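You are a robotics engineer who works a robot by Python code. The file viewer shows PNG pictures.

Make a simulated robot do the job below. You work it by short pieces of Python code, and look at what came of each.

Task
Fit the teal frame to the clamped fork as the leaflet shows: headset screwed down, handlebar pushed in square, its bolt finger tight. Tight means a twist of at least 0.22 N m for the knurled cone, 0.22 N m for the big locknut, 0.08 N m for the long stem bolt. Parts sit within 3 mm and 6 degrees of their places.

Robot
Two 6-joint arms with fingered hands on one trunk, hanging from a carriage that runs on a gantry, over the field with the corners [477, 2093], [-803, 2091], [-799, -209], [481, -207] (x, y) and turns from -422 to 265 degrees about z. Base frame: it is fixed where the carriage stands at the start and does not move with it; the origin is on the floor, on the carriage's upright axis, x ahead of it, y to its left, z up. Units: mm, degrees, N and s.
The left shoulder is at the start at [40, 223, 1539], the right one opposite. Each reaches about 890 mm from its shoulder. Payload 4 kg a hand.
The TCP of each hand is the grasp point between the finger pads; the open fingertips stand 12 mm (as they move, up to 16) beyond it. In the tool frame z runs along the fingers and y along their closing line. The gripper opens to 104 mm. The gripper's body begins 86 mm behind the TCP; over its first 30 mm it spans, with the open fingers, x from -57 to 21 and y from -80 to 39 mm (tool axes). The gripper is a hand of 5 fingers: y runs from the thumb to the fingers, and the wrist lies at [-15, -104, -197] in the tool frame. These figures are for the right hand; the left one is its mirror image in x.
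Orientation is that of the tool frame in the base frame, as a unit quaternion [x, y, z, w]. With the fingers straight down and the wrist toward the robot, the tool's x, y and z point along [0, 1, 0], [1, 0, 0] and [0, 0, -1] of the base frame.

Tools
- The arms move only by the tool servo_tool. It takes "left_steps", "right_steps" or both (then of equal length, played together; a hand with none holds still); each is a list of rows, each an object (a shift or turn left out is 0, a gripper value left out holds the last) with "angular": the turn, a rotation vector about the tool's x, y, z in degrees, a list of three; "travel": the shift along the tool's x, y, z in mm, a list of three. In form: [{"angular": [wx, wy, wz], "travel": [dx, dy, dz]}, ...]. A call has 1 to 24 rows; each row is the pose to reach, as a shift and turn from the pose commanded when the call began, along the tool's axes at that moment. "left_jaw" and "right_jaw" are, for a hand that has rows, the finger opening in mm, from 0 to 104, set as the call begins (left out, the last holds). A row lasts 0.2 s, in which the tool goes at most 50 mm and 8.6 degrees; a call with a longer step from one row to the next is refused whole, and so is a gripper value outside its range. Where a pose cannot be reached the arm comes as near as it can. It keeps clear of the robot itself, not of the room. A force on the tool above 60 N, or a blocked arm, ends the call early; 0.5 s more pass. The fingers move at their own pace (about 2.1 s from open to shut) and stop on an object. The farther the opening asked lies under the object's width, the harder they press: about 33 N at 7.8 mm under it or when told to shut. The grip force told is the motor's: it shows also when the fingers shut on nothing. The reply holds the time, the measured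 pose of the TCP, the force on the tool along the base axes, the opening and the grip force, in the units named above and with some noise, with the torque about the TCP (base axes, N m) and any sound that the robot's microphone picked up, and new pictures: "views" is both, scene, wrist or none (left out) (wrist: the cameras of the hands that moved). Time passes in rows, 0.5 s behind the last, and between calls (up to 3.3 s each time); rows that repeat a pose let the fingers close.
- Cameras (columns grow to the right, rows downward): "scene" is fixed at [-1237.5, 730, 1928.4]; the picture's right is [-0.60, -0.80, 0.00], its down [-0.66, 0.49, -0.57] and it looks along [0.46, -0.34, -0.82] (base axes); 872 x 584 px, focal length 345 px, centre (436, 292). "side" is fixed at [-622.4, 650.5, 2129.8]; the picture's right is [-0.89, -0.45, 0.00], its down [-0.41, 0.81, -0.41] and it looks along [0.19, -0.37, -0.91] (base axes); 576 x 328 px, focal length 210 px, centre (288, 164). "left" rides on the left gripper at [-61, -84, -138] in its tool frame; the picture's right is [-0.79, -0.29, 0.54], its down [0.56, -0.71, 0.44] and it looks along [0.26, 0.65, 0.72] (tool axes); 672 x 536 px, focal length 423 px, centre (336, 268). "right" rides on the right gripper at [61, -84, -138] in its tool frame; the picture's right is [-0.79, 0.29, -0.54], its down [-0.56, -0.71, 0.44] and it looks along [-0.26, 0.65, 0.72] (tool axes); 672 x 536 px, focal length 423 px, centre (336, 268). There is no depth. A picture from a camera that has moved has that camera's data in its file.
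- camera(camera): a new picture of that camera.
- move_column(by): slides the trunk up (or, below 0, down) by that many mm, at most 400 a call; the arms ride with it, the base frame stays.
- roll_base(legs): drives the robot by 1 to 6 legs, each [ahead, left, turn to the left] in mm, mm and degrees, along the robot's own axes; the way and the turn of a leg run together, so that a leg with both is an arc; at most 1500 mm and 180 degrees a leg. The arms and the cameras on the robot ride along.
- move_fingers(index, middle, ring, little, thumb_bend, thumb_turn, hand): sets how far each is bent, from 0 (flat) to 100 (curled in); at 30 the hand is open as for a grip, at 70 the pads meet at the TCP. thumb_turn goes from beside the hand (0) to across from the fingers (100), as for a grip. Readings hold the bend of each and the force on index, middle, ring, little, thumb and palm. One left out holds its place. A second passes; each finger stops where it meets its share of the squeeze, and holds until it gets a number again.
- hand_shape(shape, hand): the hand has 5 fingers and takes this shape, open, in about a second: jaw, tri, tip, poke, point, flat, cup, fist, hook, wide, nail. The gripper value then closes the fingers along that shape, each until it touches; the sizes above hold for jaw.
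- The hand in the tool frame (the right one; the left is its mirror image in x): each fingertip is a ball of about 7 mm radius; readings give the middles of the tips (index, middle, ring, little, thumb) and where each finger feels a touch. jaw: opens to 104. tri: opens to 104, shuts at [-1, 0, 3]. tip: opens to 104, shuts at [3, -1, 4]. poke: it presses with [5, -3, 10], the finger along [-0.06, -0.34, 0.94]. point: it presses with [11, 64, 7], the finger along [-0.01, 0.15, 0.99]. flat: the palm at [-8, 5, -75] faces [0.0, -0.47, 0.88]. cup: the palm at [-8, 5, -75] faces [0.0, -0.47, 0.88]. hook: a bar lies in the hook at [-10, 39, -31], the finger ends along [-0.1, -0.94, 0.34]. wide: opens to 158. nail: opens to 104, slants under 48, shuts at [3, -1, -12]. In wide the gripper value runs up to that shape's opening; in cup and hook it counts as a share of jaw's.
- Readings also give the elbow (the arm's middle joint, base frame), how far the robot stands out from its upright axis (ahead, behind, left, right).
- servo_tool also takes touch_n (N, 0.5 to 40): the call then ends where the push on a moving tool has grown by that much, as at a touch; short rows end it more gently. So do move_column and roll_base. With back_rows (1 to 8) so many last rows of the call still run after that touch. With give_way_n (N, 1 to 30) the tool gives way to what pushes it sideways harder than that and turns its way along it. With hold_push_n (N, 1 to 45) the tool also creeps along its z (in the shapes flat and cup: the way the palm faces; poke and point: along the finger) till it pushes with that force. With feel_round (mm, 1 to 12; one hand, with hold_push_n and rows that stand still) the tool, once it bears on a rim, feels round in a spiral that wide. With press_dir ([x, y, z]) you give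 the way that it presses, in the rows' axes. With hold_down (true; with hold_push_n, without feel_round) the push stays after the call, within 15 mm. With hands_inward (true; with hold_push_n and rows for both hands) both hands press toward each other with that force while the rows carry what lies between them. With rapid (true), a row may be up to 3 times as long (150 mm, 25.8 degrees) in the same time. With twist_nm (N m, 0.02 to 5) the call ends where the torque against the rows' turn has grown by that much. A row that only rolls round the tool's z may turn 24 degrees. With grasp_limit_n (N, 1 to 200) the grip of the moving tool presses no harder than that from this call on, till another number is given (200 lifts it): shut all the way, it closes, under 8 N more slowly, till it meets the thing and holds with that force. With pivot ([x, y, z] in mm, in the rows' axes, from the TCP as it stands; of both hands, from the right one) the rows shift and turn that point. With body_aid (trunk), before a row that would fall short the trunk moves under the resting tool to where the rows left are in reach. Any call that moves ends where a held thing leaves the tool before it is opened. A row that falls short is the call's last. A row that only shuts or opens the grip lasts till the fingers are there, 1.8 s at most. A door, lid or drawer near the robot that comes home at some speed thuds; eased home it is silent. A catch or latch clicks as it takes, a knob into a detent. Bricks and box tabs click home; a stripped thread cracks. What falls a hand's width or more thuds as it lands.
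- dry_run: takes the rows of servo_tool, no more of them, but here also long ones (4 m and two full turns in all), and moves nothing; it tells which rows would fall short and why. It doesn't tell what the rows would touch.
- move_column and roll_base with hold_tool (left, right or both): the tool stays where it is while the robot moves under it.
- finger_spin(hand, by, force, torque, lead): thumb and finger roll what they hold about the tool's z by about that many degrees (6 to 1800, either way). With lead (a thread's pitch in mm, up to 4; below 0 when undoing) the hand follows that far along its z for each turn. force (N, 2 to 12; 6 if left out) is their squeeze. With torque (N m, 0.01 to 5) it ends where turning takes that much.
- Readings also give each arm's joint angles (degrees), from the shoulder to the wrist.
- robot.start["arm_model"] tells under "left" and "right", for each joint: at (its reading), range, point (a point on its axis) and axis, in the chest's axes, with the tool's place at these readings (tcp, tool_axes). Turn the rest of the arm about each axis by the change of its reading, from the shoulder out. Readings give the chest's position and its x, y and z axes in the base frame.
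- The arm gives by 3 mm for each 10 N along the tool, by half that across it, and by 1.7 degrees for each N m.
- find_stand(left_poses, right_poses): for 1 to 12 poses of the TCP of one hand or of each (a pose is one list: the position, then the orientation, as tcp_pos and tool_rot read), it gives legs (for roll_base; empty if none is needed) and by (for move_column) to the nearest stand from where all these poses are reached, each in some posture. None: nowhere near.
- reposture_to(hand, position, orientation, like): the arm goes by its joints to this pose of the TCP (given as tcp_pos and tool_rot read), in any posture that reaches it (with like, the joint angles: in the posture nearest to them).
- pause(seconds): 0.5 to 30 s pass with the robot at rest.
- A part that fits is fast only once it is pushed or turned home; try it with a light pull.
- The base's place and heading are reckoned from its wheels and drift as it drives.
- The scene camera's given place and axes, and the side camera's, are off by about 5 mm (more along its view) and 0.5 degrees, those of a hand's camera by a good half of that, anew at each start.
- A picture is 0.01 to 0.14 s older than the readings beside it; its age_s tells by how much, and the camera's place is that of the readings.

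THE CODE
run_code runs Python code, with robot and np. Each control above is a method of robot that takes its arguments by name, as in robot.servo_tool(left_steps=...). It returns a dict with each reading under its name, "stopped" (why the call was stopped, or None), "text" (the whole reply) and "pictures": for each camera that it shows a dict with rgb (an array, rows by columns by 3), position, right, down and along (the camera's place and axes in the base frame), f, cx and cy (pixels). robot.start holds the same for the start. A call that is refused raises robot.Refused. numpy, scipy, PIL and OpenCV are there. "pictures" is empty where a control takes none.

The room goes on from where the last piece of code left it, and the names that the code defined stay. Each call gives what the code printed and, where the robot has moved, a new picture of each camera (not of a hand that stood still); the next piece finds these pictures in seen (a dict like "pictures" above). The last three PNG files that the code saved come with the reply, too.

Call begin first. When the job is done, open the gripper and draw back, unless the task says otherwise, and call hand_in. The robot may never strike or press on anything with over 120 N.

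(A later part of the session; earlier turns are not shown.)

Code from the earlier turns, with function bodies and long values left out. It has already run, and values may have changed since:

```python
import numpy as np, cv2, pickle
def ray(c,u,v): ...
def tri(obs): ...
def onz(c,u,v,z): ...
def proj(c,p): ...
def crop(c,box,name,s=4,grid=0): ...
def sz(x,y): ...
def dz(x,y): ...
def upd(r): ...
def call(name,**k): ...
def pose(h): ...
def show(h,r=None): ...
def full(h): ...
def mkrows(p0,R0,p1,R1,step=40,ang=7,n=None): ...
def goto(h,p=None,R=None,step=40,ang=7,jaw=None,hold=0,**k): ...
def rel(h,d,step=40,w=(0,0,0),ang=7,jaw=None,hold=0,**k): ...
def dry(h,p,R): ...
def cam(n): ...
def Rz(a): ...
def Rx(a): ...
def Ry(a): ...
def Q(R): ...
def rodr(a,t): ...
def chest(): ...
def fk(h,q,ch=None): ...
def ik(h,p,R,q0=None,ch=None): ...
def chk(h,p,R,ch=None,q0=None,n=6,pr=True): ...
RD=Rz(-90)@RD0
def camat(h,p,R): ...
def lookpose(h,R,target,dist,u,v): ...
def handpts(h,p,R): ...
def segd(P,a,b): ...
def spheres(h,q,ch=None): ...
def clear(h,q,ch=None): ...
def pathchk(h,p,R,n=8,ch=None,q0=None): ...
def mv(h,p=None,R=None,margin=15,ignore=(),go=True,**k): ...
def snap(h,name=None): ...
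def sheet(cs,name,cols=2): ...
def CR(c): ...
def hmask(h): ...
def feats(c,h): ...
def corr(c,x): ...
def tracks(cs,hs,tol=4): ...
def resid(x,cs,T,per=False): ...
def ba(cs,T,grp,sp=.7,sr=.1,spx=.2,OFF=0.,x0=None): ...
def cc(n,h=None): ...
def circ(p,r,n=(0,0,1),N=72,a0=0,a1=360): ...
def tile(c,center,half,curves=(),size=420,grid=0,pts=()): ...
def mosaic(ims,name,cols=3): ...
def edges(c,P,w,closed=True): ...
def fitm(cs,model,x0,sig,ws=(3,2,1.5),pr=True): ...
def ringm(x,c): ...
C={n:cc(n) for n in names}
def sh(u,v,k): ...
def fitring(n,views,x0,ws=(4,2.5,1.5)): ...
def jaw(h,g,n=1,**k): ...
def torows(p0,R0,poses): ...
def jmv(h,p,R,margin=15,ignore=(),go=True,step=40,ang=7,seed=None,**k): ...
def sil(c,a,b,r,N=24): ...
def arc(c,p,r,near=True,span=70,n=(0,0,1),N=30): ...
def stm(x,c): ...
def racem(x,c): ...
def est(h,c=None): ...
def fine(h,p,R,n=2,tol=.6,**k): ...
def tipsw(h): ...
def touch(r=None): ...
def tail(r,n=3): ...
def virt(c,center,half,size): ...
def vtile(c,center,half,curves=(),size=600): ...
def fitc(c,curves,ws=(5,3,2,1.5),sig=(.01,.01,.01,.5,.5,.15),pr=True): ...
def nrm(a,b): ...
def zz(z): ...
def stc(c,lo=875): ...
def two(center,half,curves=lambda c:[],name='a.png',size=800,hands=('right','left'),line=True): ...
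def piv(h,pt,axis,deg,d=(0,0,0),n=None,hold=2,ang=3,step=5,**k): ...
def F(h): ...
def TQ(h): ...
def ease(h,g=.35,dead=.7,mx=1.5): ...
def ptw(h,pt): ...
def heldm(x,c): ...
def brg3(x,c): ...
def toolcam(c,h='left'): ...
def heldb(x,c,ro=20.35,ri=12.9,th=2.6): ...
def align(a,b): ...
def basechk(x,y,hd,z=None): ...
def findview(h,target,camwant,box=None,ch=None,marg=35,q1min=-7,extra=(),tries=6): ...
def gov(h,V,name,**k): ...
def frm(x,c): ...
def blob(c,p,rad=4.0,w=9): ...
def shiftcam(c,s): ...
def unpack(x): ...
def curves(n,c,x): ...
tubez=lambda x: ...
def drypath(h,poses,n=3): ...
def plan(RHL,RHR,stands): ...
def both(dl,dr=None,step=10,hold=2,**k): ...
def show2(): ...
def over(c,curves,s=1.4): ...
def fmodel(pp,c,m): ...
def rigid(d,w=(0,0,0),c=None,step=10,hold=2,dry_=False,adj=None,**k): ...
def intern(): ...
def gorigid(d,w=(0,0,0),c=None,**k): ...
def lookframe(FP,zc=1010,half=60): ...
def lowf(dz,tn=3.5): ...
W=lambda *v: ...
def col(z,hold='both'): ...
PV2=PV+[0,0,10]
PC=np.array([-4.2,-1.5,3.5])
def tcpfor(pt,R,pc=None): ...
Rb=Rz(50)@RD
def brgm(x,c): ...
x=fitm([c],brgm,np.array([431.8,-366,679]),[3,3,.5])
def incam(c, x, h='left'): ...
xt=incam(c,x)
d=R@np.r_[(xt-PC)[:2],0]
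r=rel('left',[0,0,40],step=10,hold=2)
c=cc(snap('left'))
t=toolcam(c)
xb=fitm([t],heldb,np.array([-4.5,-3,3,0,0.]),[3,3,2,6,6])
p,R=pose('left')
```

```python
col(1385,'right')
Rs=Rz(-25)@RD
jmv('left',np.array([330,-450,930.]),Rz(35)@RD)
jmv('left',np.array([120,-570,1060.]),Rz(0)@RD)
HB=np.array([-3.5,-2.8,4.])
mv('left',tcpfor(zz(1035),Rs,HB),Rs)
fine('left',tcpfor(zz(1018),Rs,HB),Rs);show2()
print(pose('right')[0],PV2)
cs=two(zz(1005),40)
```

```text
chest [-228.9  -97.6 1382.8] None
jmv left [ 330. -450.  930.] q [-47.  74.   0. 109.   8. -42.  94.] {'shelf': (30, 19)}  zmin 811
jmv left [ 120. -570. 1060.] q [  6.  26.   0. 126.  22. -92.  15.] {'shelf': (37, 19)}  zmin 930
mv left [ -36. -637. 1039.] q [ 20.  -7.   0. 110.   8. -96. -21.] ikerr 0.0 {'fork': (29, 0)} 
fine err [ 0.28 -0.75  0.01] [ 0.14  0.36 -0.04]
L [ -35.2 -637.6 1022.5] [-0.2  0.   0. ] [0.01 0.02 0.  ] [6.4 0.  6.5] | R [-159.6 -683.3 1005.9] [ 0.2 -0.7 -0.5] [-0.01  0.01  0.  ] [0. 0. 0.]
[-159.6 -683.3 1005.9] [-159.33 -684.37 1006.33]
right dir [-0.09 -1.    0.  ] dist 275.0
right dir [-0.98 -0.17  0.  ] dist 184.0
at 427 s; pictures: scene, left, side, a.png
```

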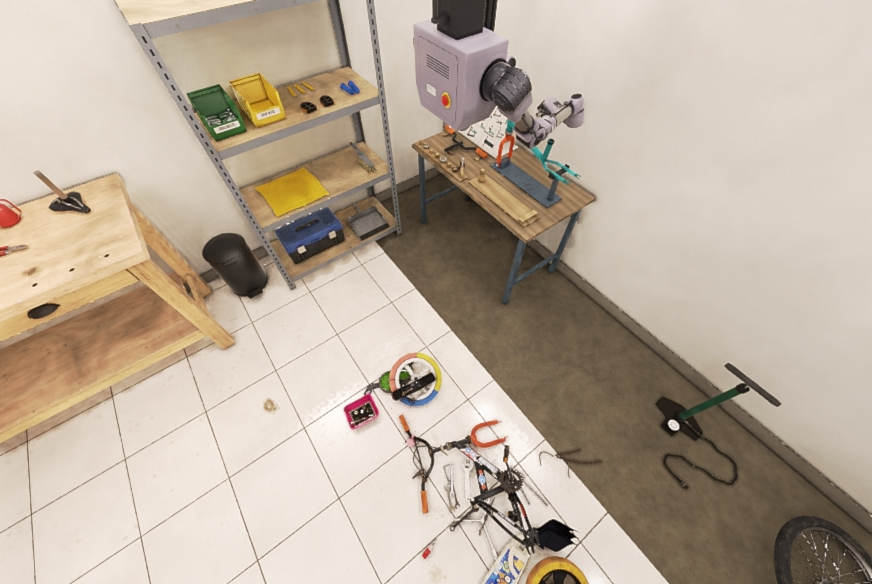

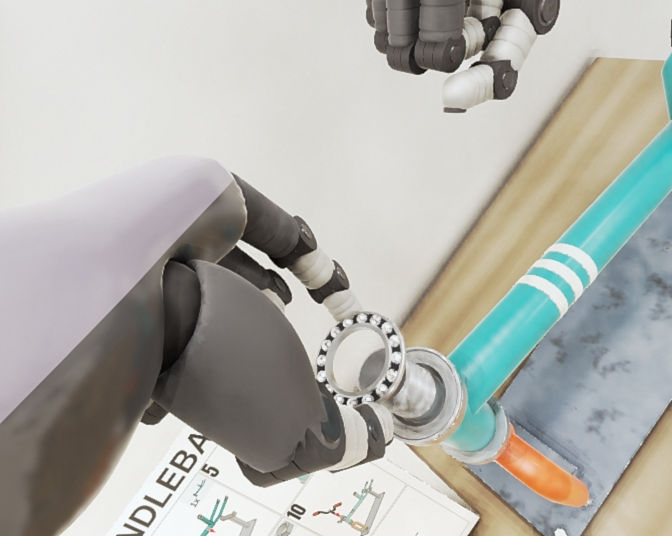

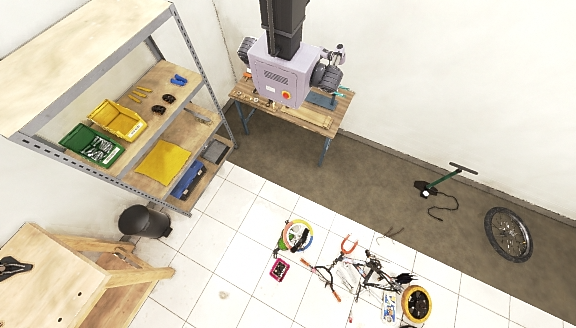

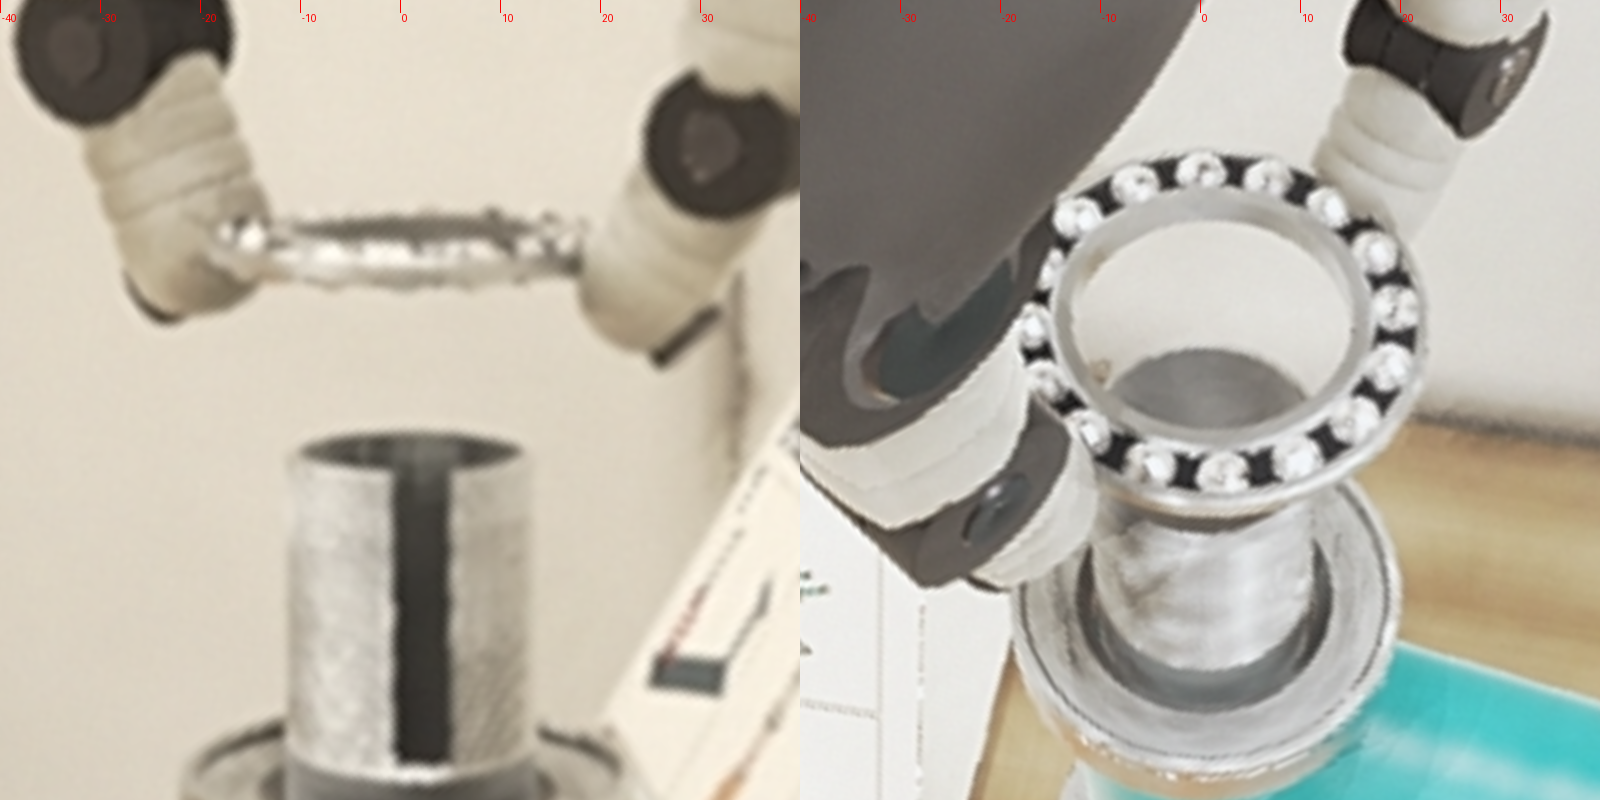

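```python
rel('left',[0.6,-0.8,-12],step=4,hold=2);show('left')
cs=two(zz(1000),40)
```

```text
left p [ -36.  -637.9 1011.5] F [0.6 0.6 0.6] T [ 0.   -0.03  0.02] gap 34.4 grip 7.1 ff [6.5, 0.1, 0.0, 0.1, 6.5, 0.0] stop None
right dir [-0.09 -1.    0.  ] dist 276.0
right dir [-0.98 -0.17  0.  ] dist 179.0
at 428 s; pictures: scene, left, side, a.png
```

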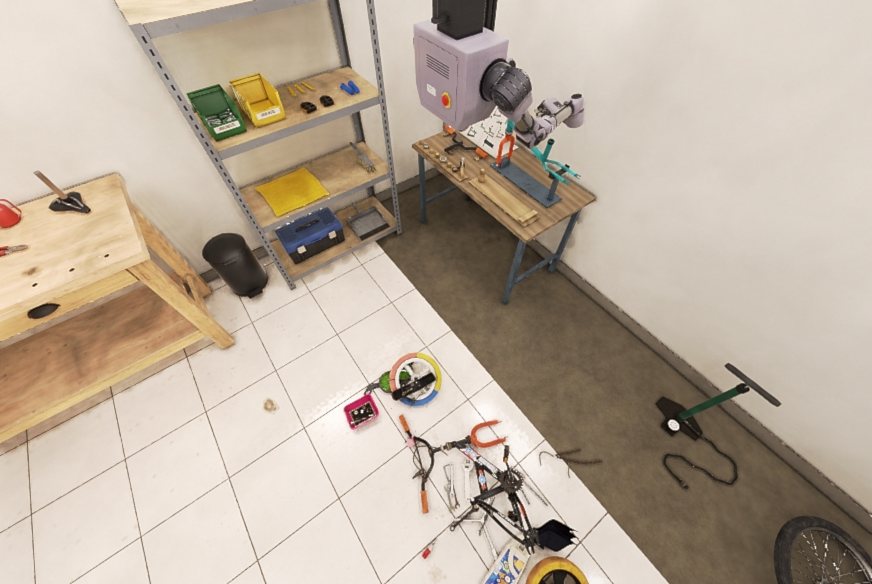

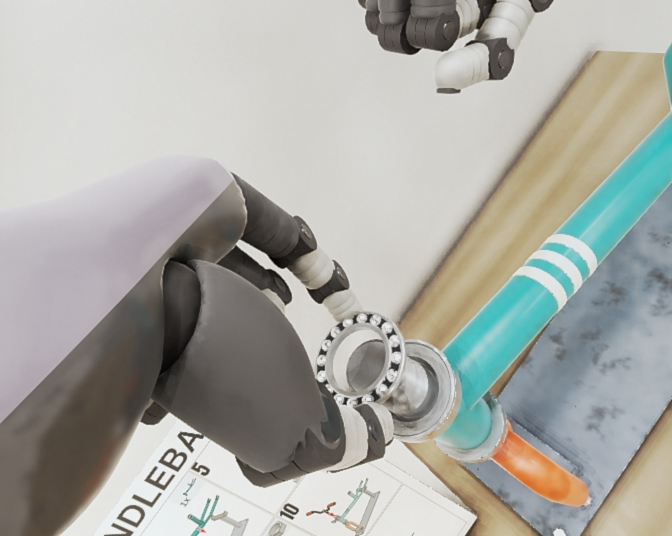

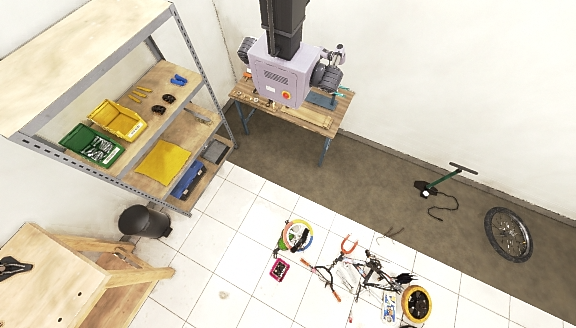

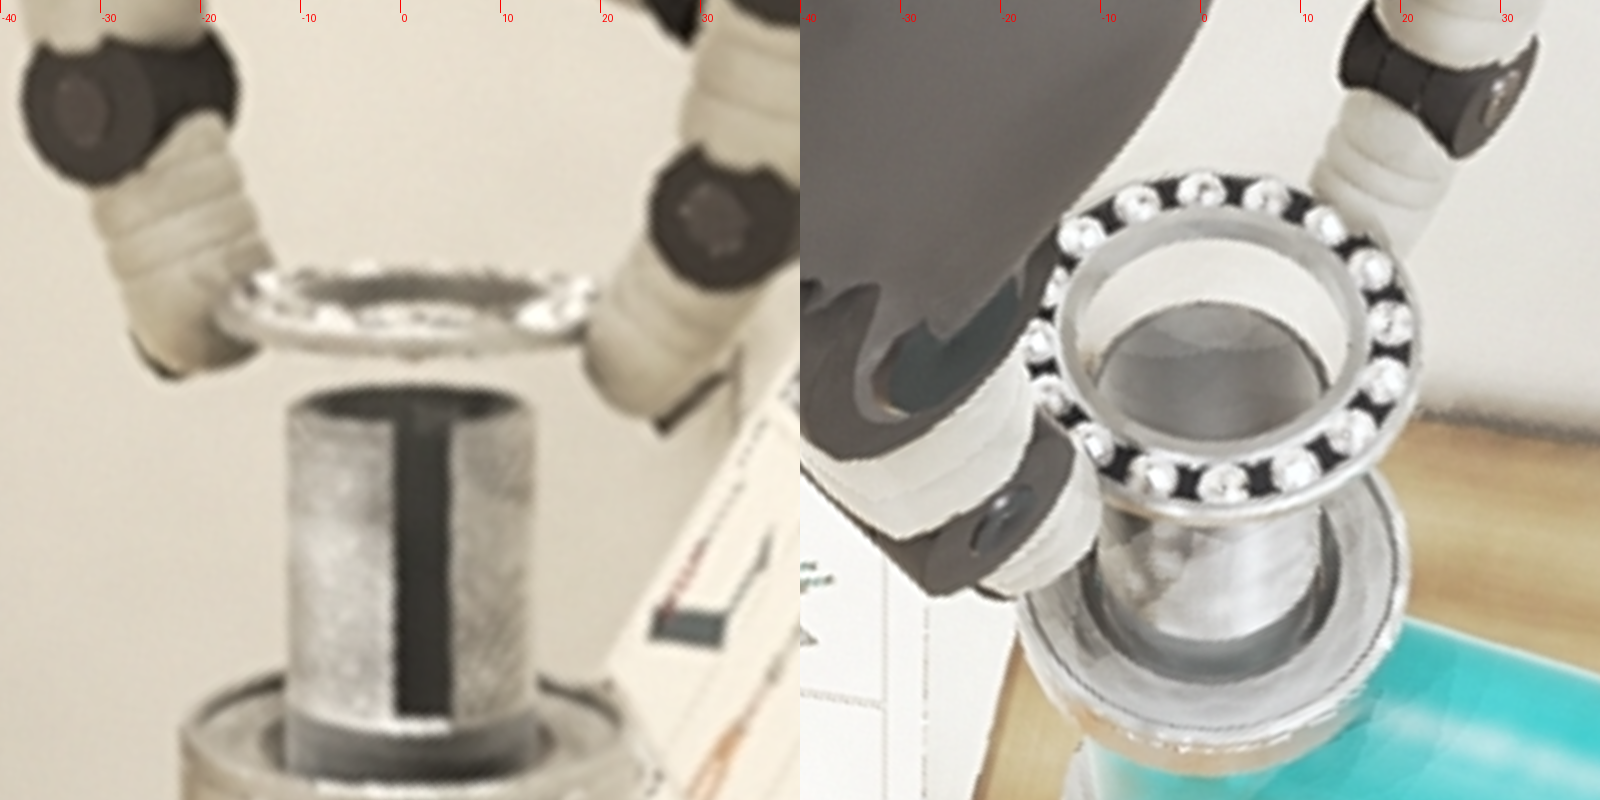

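```python
r=rel('left',[0,0.2,-32],step=1.6,touch_n=2.3);full('left')
cs=two(zz(985),40)
```

```text
left p [ -35.4 -639.   978.8] F [ 0.8 -0.8 -0.9] T [ 0.   -0.02  0.02] gap 34.7 grip 6.5 ff [6.5, 0.0, 0.0, 0.0, 6.5, 0.1] stop None
  axes x [ 0.91 -0.42 -0.01] y [-0.42 -0.91  0.  ] z [-0.01  0.   -1.  ] q [15.8, -5.8, 0.0, 104.1, 9.5, -86.0, -22.8] elbow [-39.7, -258.2, 1064.9]
  tips [[-6.5, 19.7, 4.2], [10.3, -1.5, -58.6], [27.3, -5.0, -66.4], [43.2, -7.7, -70.8], [-0.6, -28.6, 2.8]] bend [60.0, 100.0, 100.0, 100.0, 56.0, 100.0]
right dir [-0.09 -1.    0.  ] dist 279.0
right dir [-0.99 -0.16  0.  ] dist 164.0
at 433 s; pictures: scene, left, side, a.png
```

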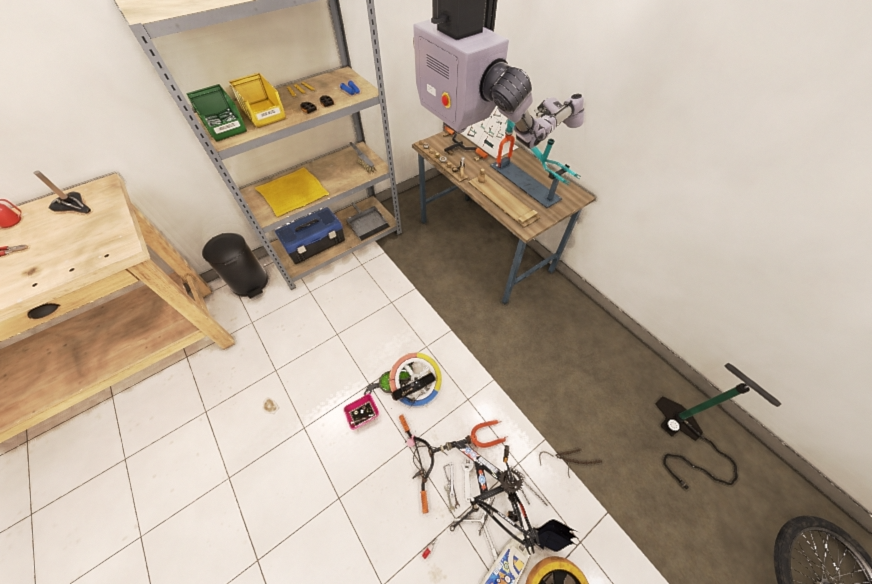

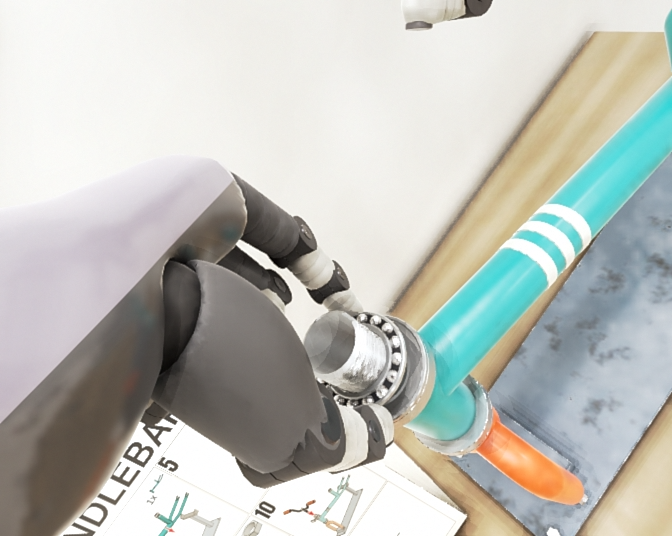

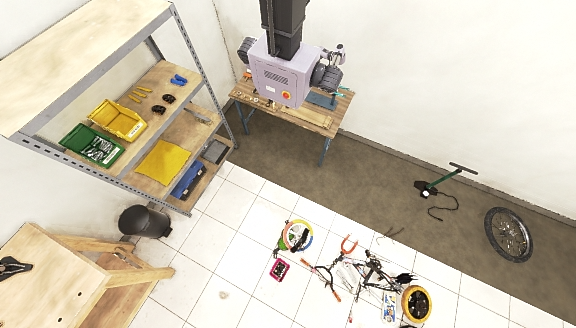

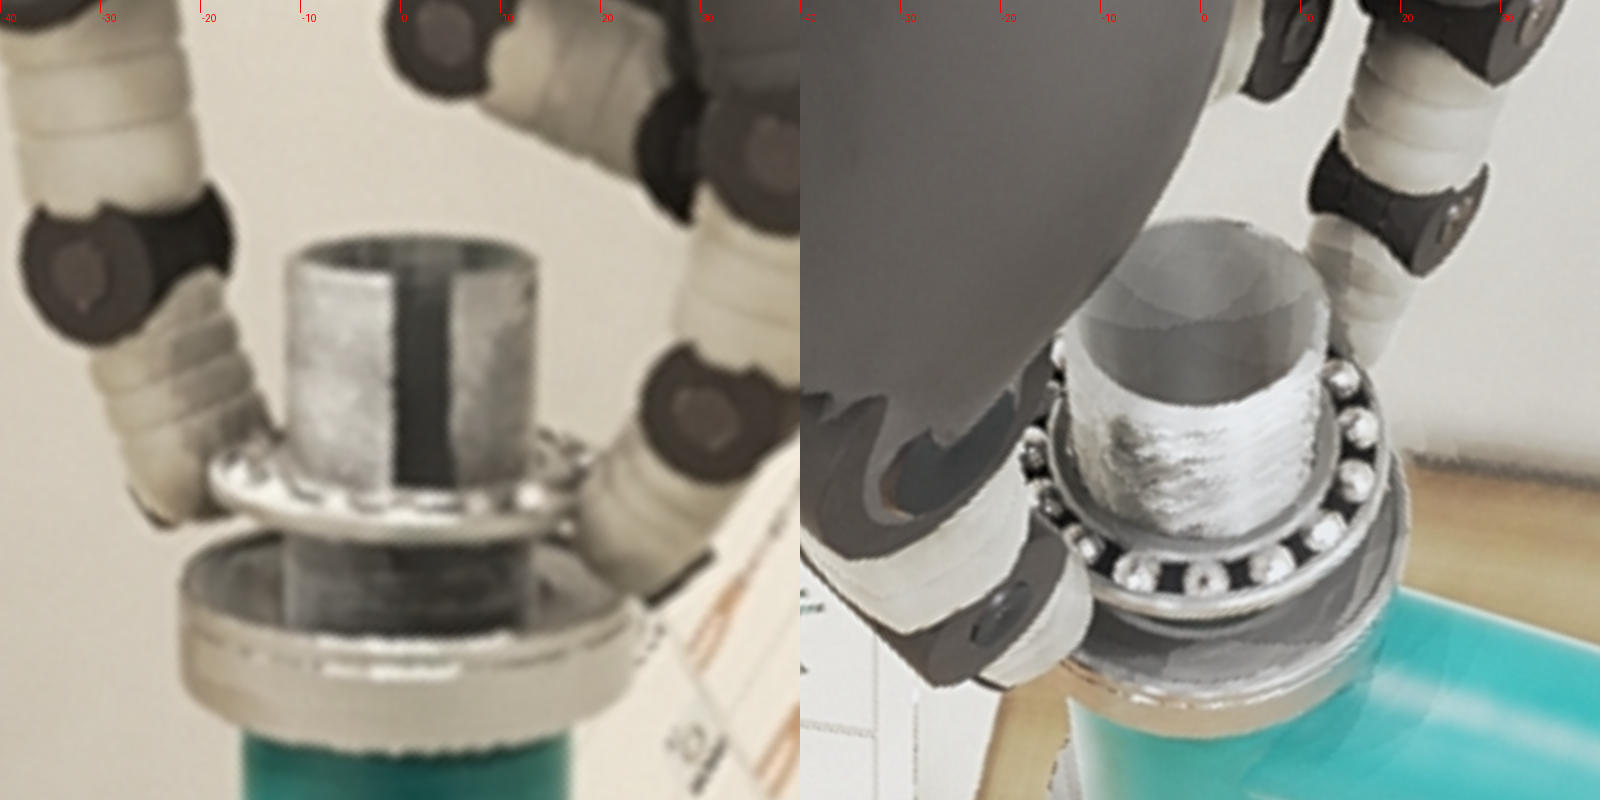

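```python
r=rel('left',[0.3,0,-4],step=1,touch_n=1.8);show('left')
r=jaw('left',58,3);tail(r)
r=rel('left',[0,0,45],step=6,hold=1);show('left')
cs=two(zz(975),40)
```

```text
left p [ -34.8 -638.   975.7] F [0.1 0.6 1.5] T [ 0.01  0.01 -0.01] gap 34.7 grip 7.2 ff [7.6, 0.0, 0.1, 0.0, 6.8, 0.0] stop None
left p [ -35.8 -638.9 1021.3] F [-0.1 -0.1  0.3] T [ 0.   -0.01 -0.02] gap 59.3 grip 0.0 ff [0.0, 0.0, 0.0, 0.0, 0.1, 0.0] stop None
right dir [-0.09 -1.    0.  ] dist 282.0
right dir [-0.99 -0.17  0.  ] dist 207.0
at 438 s; pictures: scene, left, side, a.png
```

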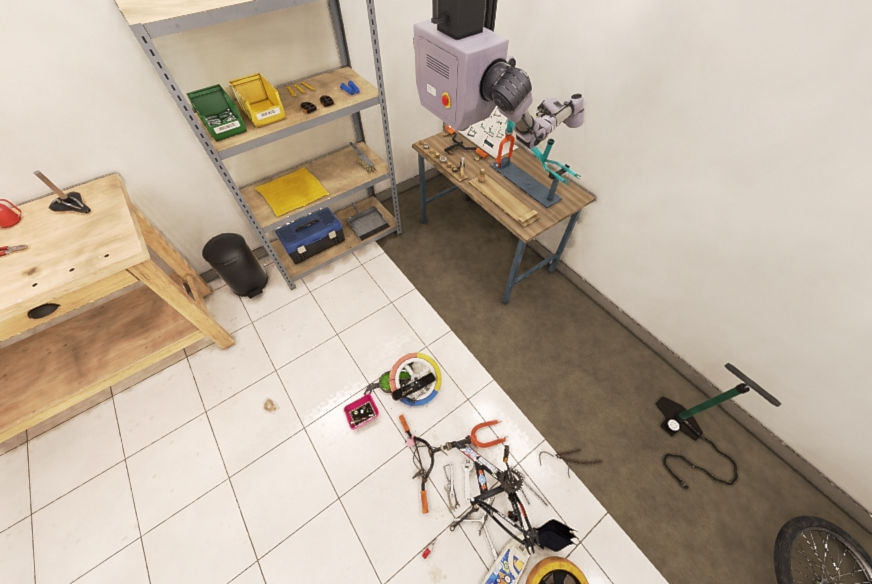

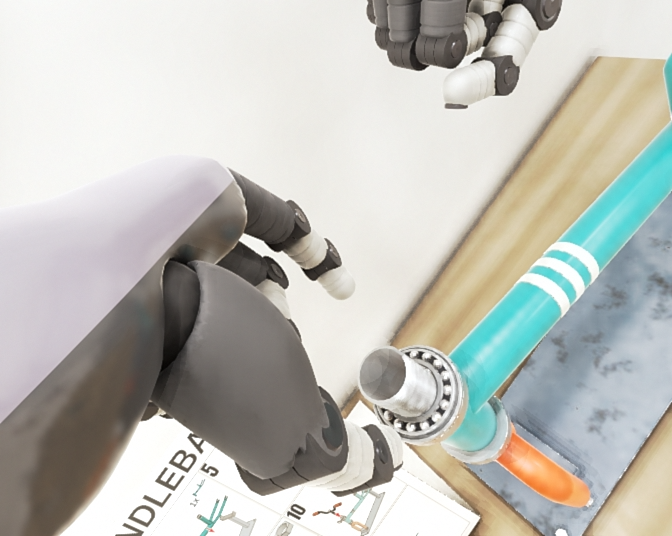

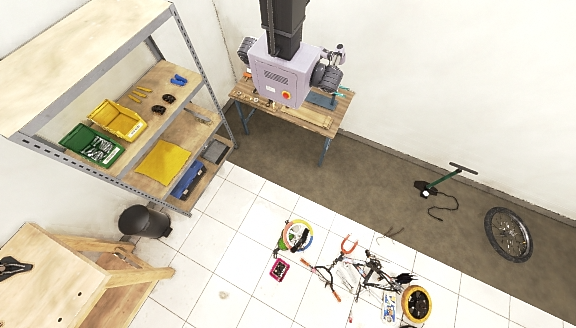

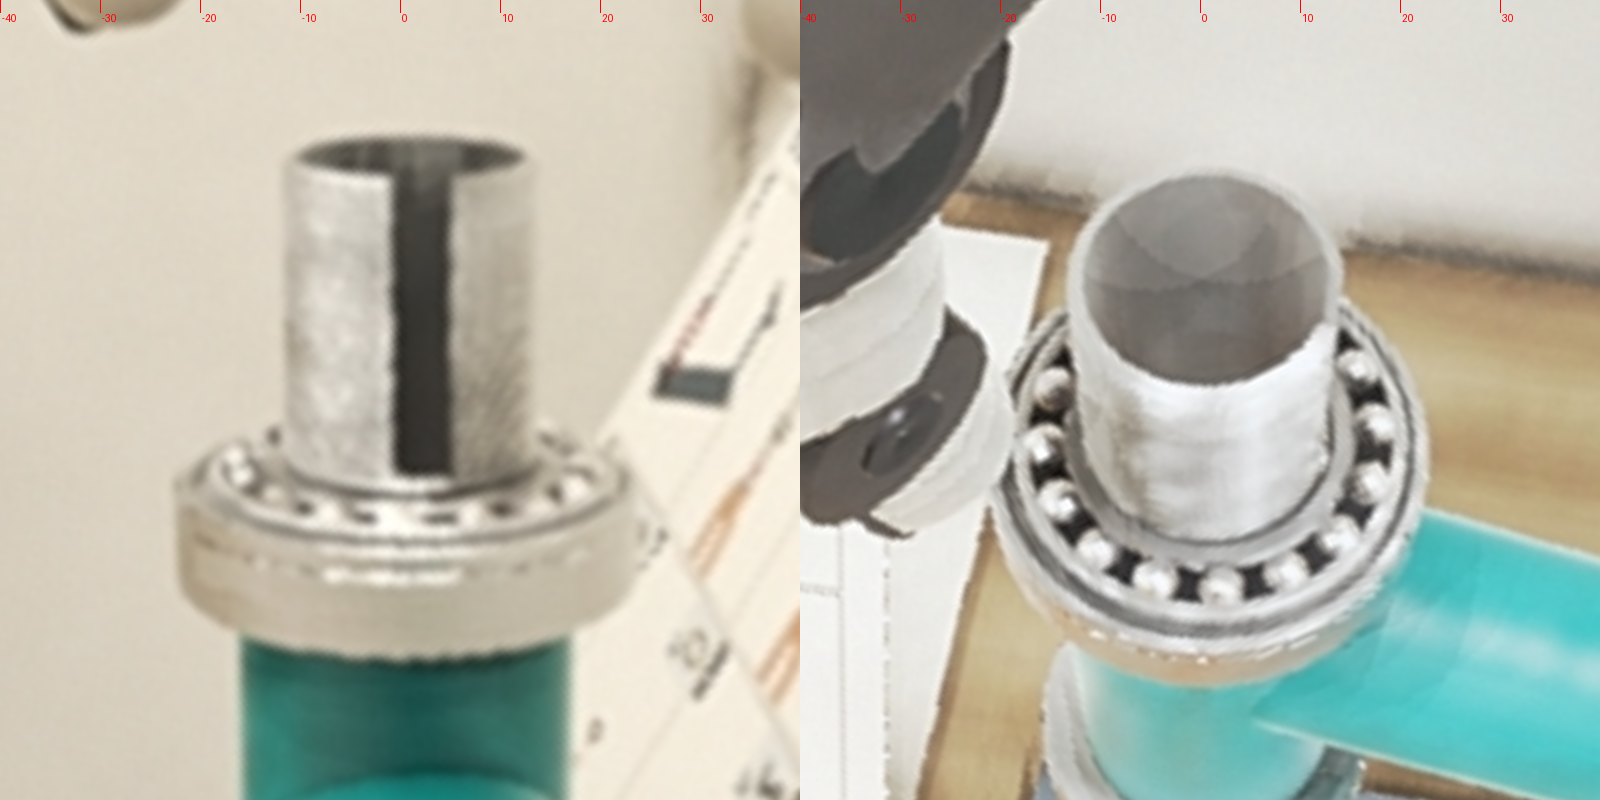

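```python
C['top_r'],C['top_l']=cs
for zc in (1320,1385):
  ch=(np.array([-229.9,-98.1,zc]),chest()[1])
  for z in (690,760,900):
    for y in (0,20,40):
        q,e=ik('left',np.array([199,-366,z],float),Rz(y)@RD,None,ch);print(zc,z,y,q.round(0),round(e,1),{k:(round(v[0]),v[1]) for k,v in clear('left',q,ch).items() if v[0]<70})
```

```text
1320 690 0 [-34.  28.   0.  97.  21. -25.   7.] 0.0 {'stem': (41, 12), 'table': (20, 0)}
1320 690 20 [-33.  22.   0.  95.  -7. -29.  42.] 0.0 {'stem': (43, 11), 'table': (20, 0)}
1320 690 40 [-31.  17.   0.  93. -22. -40.  66.] 0.0 {'bolt': (46, 7), 'stem': (39, 0), 'table': (20, 0)}
1320 760 0 [-43.  38.   0. 110.  13. -29.  26.] 0.0 {}
1320 760 20 [-40.  30.   0. 110.  -5. -38.  49.] 0.0 {}
1320 760 40 [-36.  22.   0. 110. -16. -51.  65.] 0.0 {}
1320 900 0 [-61.  69.   0. 130. -14. -46.  78.] 38.7 {'shelf': (41, 19)}
1320 900 20 [-61.  67.   0. 133. -14. -57.  93.] 19.1 {'shelf': (45, 19)}
1320 900 40 [-54.  59.   0. 136.  -7. -68.  96.] 0.0 {'shelf': (66, 19)}
1385 690 0 [-26.  22.   0.  82.  31. -20.  -9.] 0.0 {'stem': (41, 12), 'table': (20, 0)}
1385 690 20 [-26.  17.   0.  77. -11. -18.  41.] 0.0 {'stem': (43, 11), 'table': (20, 0)}
1385 690 40 [-24.  14.   0.  75. -32. -28.  74.] 0.0 {'bolt': (46, 7), 'stem': (39, 0), 'table': (20, 0)}
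1385 760 0 [-34.  29.   0.  98.  21. -26.   9.] 0.0 {}
1385 760 20 [-34.  22.   0.  96.  -7. -30.  43.] 0.0 {}
1385 760 40 [-31.  17.   0.  95. -22. -40.  66.] 0.0 {}
1385 900 0 [-61.  66.   0. 117. -17. -25.  82.] 0.0 {'shelf': (47, 19)}
1385 900 20 [-51.  47.   0. 123.  -7. -45.  69.] 0.0 {}
1385 900 40 [-42.  32.   0. 125. -11. -62.  70.] 0.0 {}
at 438 s; pictures: none, as the robot has not moved
```

```python
def to_parts(x,R,z=745,y=-366.3):
    mv('left',pose('left')[0]*[1,1,0]+[0,0,max(1060,pose('left')[0][2])],pose('left')[1])
    mv('left',np.array([120,-580,1055.]),Rz(0)@RD)
    jmv('left',np.array([190,-490,880.]),Rz(20)@RD)
    jmv('left',tcpfor([x,y,z],R),R)
Rc=Rz(33)@RD
to_parts(200.5,Rc);call('pause',seconds=.5)
c=cc(snap('left'));C['cone_a']=c
mv('left',tcpfor([200.5,-366.3,712],Rc),Rc);call('pause',seconds=.5)
c2=cc(snap('left'));C['cone_b']=c2
mosaic([vtile(cx,np.array([200.5,-366.3,684.]),40,[circ(np.array([200.5,-366.3,689]),21),circ(np.array([200.5,-366.3,689]),12.7)],800) for cx in (c,c2)],'a.png',2)
```

```text
mv left [ -36. -639. 1060.] q [  23.   -7.    0.  111.    9. -100.  -20.] ikerr 0.0 {'fork': (25, 4), 'head': (38, 4)}
at 445 s; pictures: scene, left, side, a.png
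```

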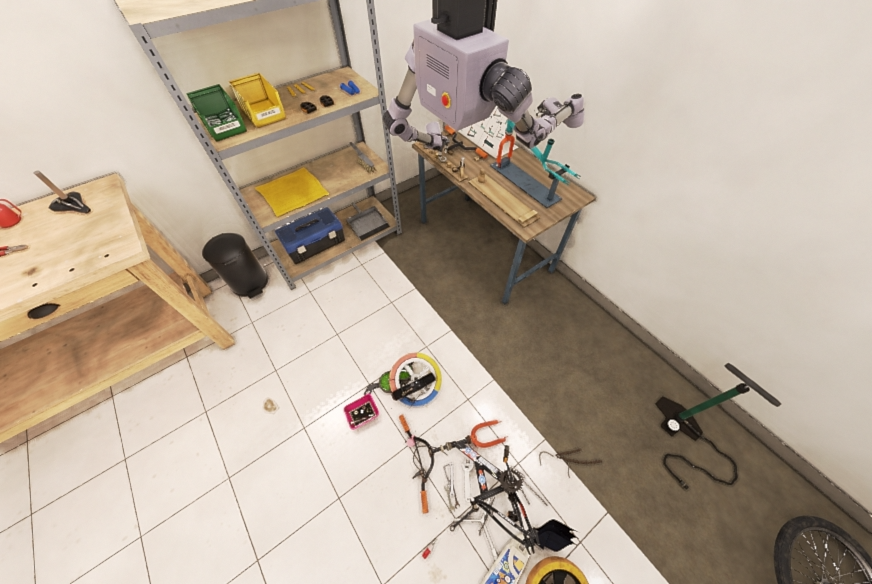

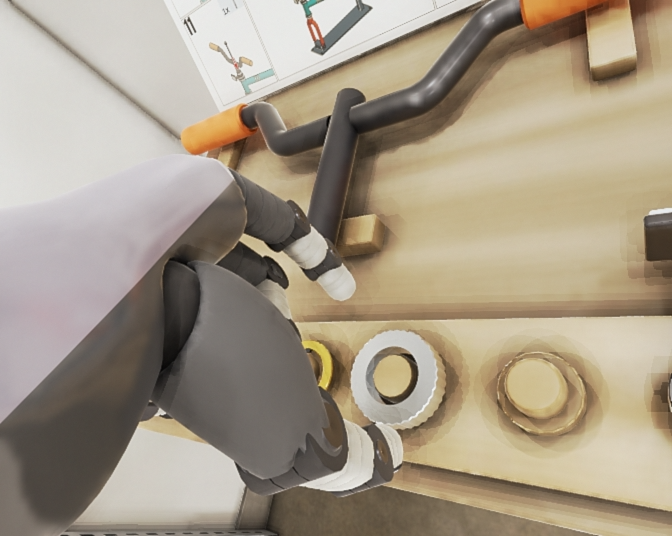

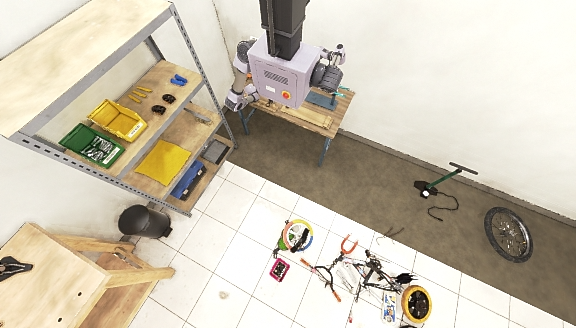

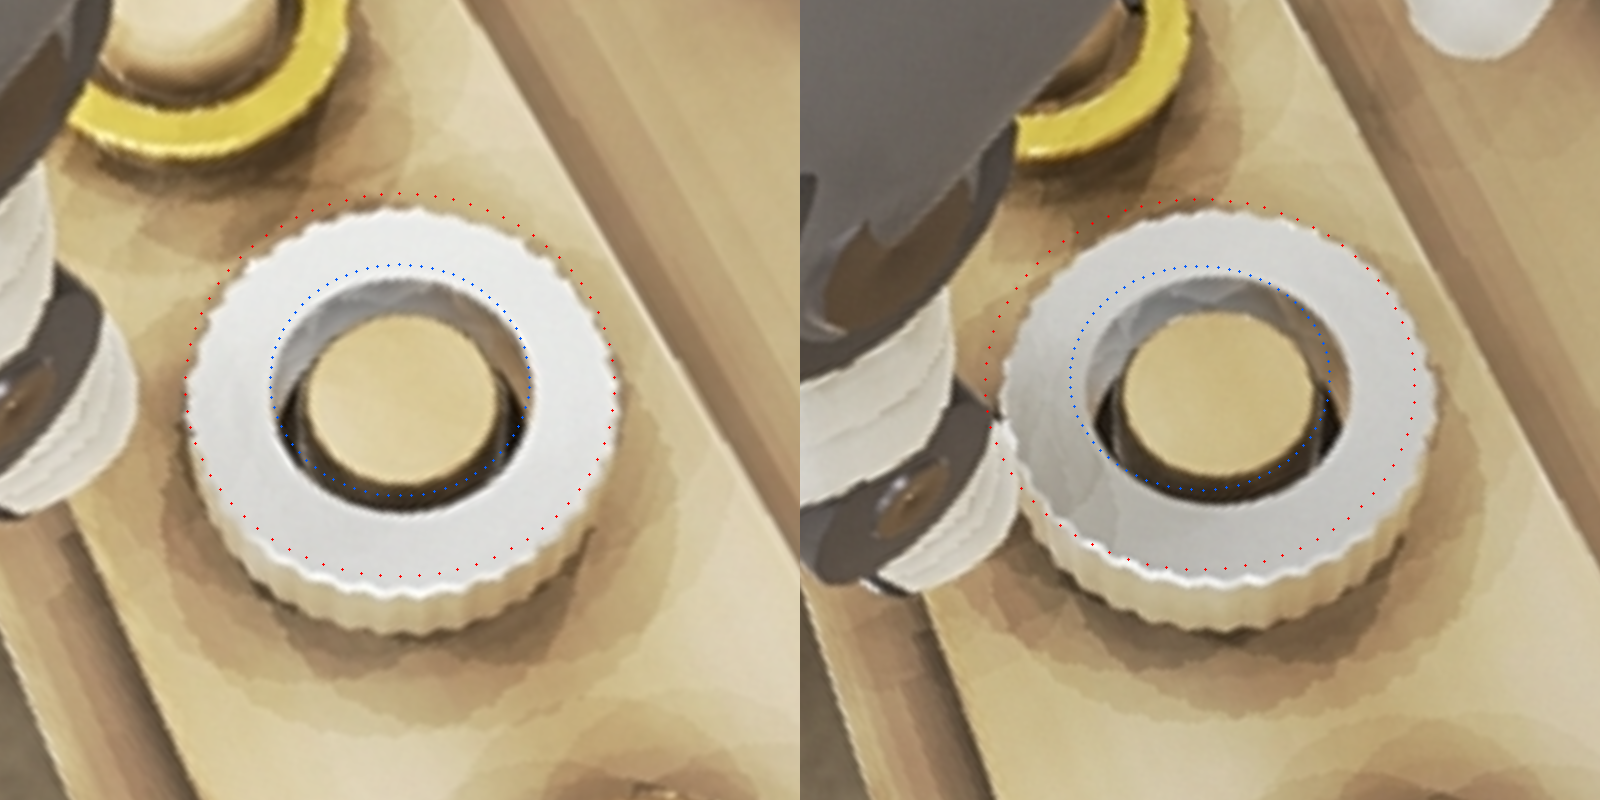

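```python
UP=np.array([0,0,1.])
def conem(x,c,n=UP): return [arc(c,x[:3],21.2,False,60,n=n,N=40),arc(c,x[:3],13.0,True,80,n=n),arc(c,x[:3],13.0,False,80,n=n)]
xs=[fitm([cx],conem,np.array([200,-367,688.]),[3,3,1.0]) for cx in (c,c2)]
print([incam(cx,x) for cx,x in zip((c,c2),xs)])
xc=xs[1]
fine('left',tcpfor([xc[0],xc[1],695],Rc),Rc)
r=rel('left',[0,0,-12],step=2,touch_n=2);show('left')
c=cc(snap('left'));x=fitm([c],conem,xc,[3,3,1.]);xt=incam(c,x);print(xt)
vtile(c,x,40,conem(x,c),800).save('a.png')
```

```text
fit [ 200.68 -366.52  685.19] res 0.02 103
fit [ 199.79 -367.9   686.77] res 0.01 103
[array([-5.42,  3.92, 64.11]), array([-4.77, -1.53, 31.08])]
fine err [ 0.29 -0.1  -0.58] [ 0.26 -0.29 -0.21]
left p [ 206.1 -369.4  686.1] F [ 0.1 -0.1 -0.1] T [0.01 0.01 0.02] gap 59.2 grip 0.1 ff [0.1, 0.0, 0.0, 0.1, 0.1, 0.0] stop None
fit [ 198.73 -369.28  686.61] res 0.59 58
[-5.55 -0.77 -1.16]
at 447 s; pictures: scene, left, side, a.png
```

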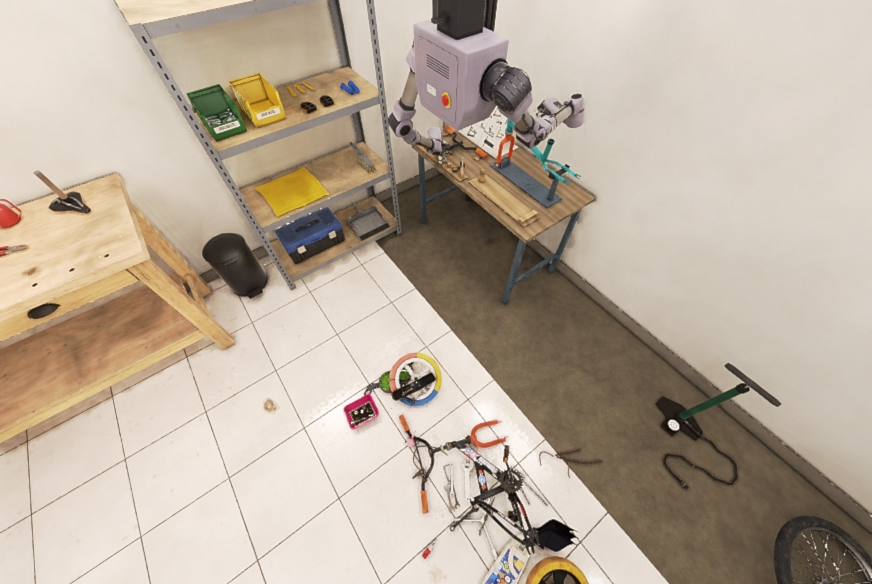

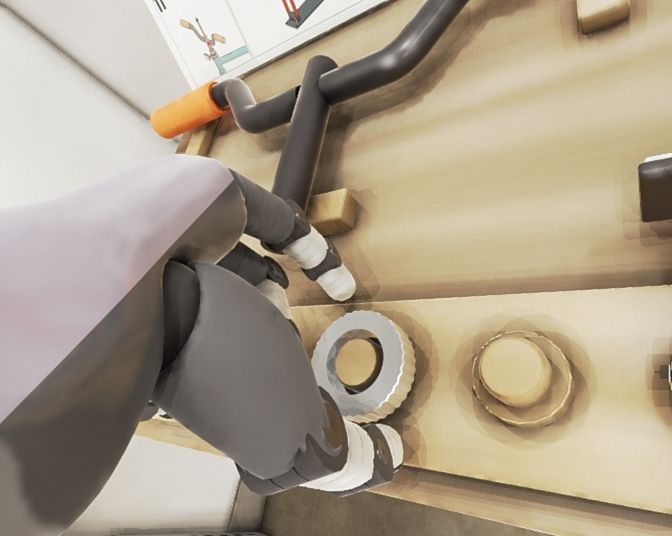

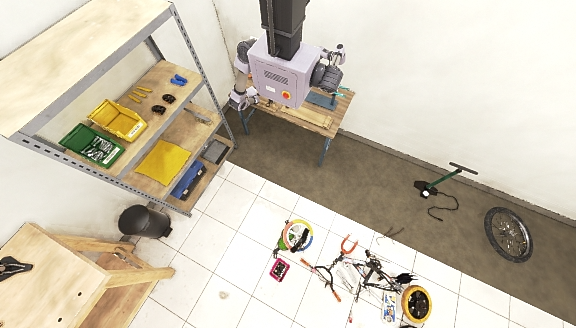

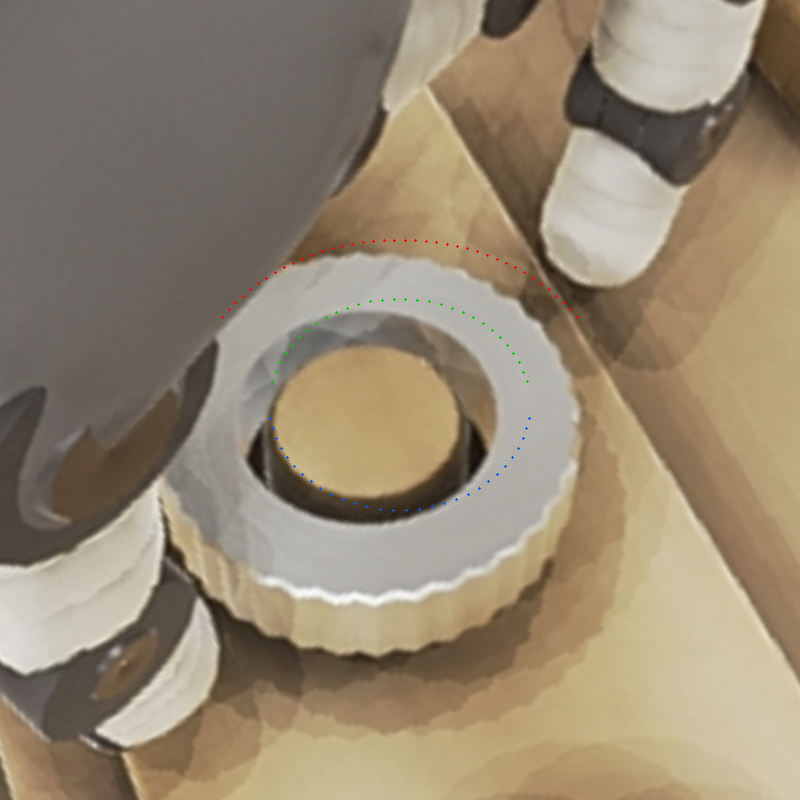

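```python
def fitrobust(c,model,x0,sig,rng=4):
    best=None
    import io,contextlib
    for dx in(-rng,0,rng):
        for dy in(-rng,0,rng):
            buf=io.StringIO()
            with contextlib.redirect_stdout(buf): x=fitm([c],model,np.array(x0)+np.r_[dx,dy,np.zeros(len(x0)-2)],sig,(5,3,2,1.5))
            s=buf.getvalue().split('res')[-1].split();res,n=float(s[0]),int(s[1])
            sc=n/(0.2+res)
            if best is None or sc>best[0]:best=(sc,x,res,n)
    print('best',best[1],best[2:]);return best[1]
x=fitrobust(c,conem,xc,[3,3,1.]);xt=incam(c,x);print(xt)
p,R=pose('left');d=R@np.r_[(xt-PC)[:2],xt[2]+1.5];print(d)
rel('left',d,hold=2);show('left')
c=cc(snap('left'));x=fitrobust(c,conem,x,[3,3,1.],2);xt=incam(c,x);print(xt)
vtile(c,x,40,conem(x,c),800).save('a.png')
```

```text
best [ 199.33 -365.8   685.49] (0.21, 93)
[-3.17 -3.36 -0.02]
[-0.14  2.13 -1.48]
left p [ 205.  -366.3  684.1] F [-0.5  0.7  0. ] T [-0.02 -0.03  0.01] gap 59.2 grip 0.0 ff [0.1, 0.1, 0.0, 0.0, 0.0, 0.0] stop None
best [ 199.4  -367.13  685.41] (0.24, 94)
[-4.8  -1.39 -1.89]
at 448 s; pictures: scene, side, a.png
```

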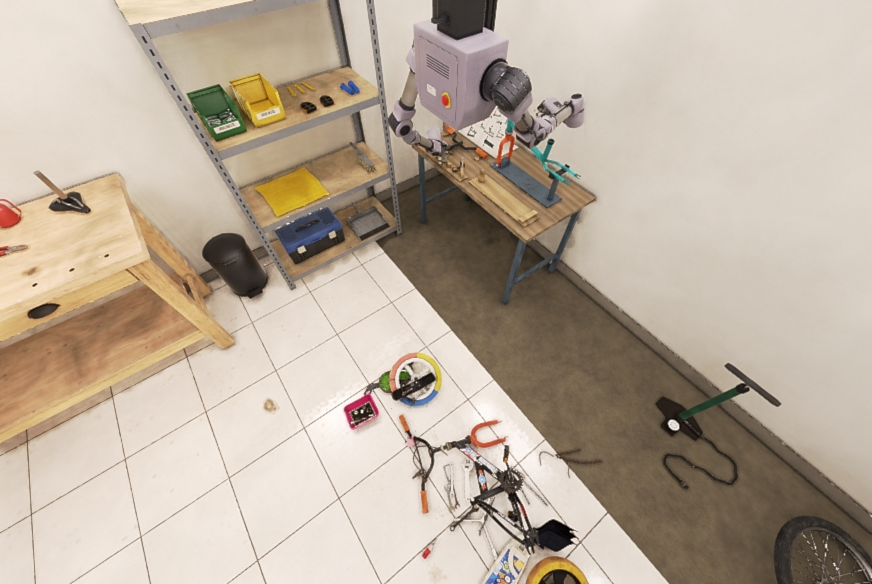

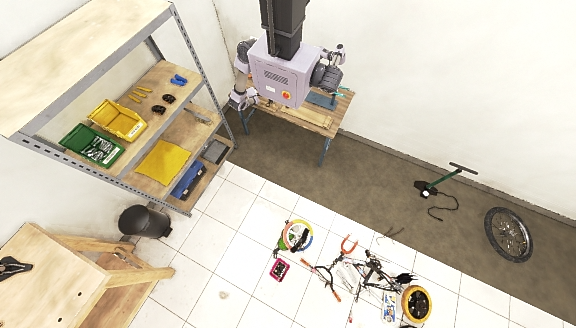

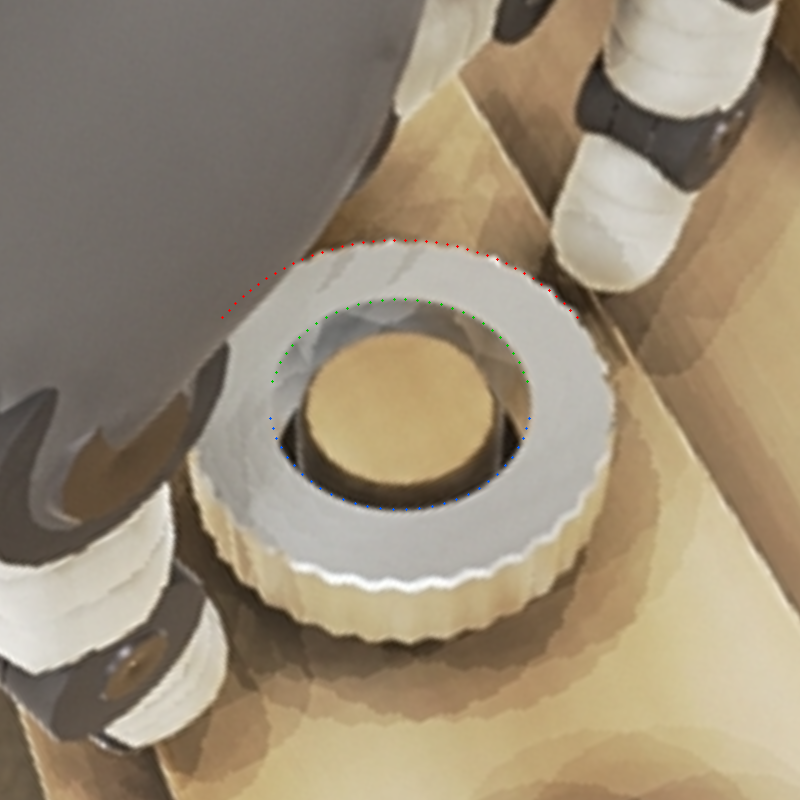

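```python
jaw('left',20,4,grasp_limit_n=10);full('left')
r=rel('left',[0,0,24],step=3,touch_n=3);show('left')
r=rel('left',[0,0,40],step=10,hold=2);show('left')
c=cc(snap('left'));t=toolcam(c)
def heldc(x,c): 
    n=-nrm(x[3],x[4]);return conem(x,c,n)+[arc(c,x[:3],21.2,True,50,n=n)]
xh=fitrobust(t,heldc,np.array([-4.5,-2,-2,0,0.]),[3,3,2,6,6],2);print(xh)
p,R=pose('left');vtile(c,p+R@xh[:3],35,[p+(R@k.T).T for k in heldc(xh,t)],700).save('a.png')
```

```text
left p [ 205.  -366.2  684.2] F [ 1.2 -0.3  0.2] T [ 0.01  0.   -0.04] gap 35.3 grip 10.0 ff [8.8, 0.0, 0.0, 0.1, 8.8, 0.0] stop None
  axes x [0.84 0.54 0.01] y [ 0.54 -0.84  0.  ] z [ 0.01  0.   -1.  ] q [-23.8, 15.1, 0.0, 72.8, -28.2, -22.6, 66.1] elbow [83.3, -28.9, 1070.1]
  tips [[-8.4, 23.0, 3.2], [9.9, -2.7, -56.0], [27.6, -6.1, -62.5], [41.6, -9.7, -67.8], [1.1, -28.1, 3.3]] bend [58.0, 99.0, 100.0, 100.0, 56.0, 100.0]
left p [ 205.7 -366.9  709.6] F [-0.6  1.  -1.3] T [ 0.    0.   -0.01] gap 35.3 grip 10.2 ff [9.3, 0.1, 0.1, 0.1, 9.3, 0.0] stop None
left p [ 205.6 -364.7  750. ] F [ 0.8  0.  -0.4] T [-0.02  0.02  0.01] gap 35.3 grip 9.8 ff [9.3, 0.1, 0.1, 0.0, 9.2, 0.0] stop None
best [-5.27 -1.94 -3.04  1.39 -0.94] (0.24, 117)
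[-5.27 -1.94 -3.04  1.39 -0.94]
at 453 s; pictures: scene, left, side, a.png
```

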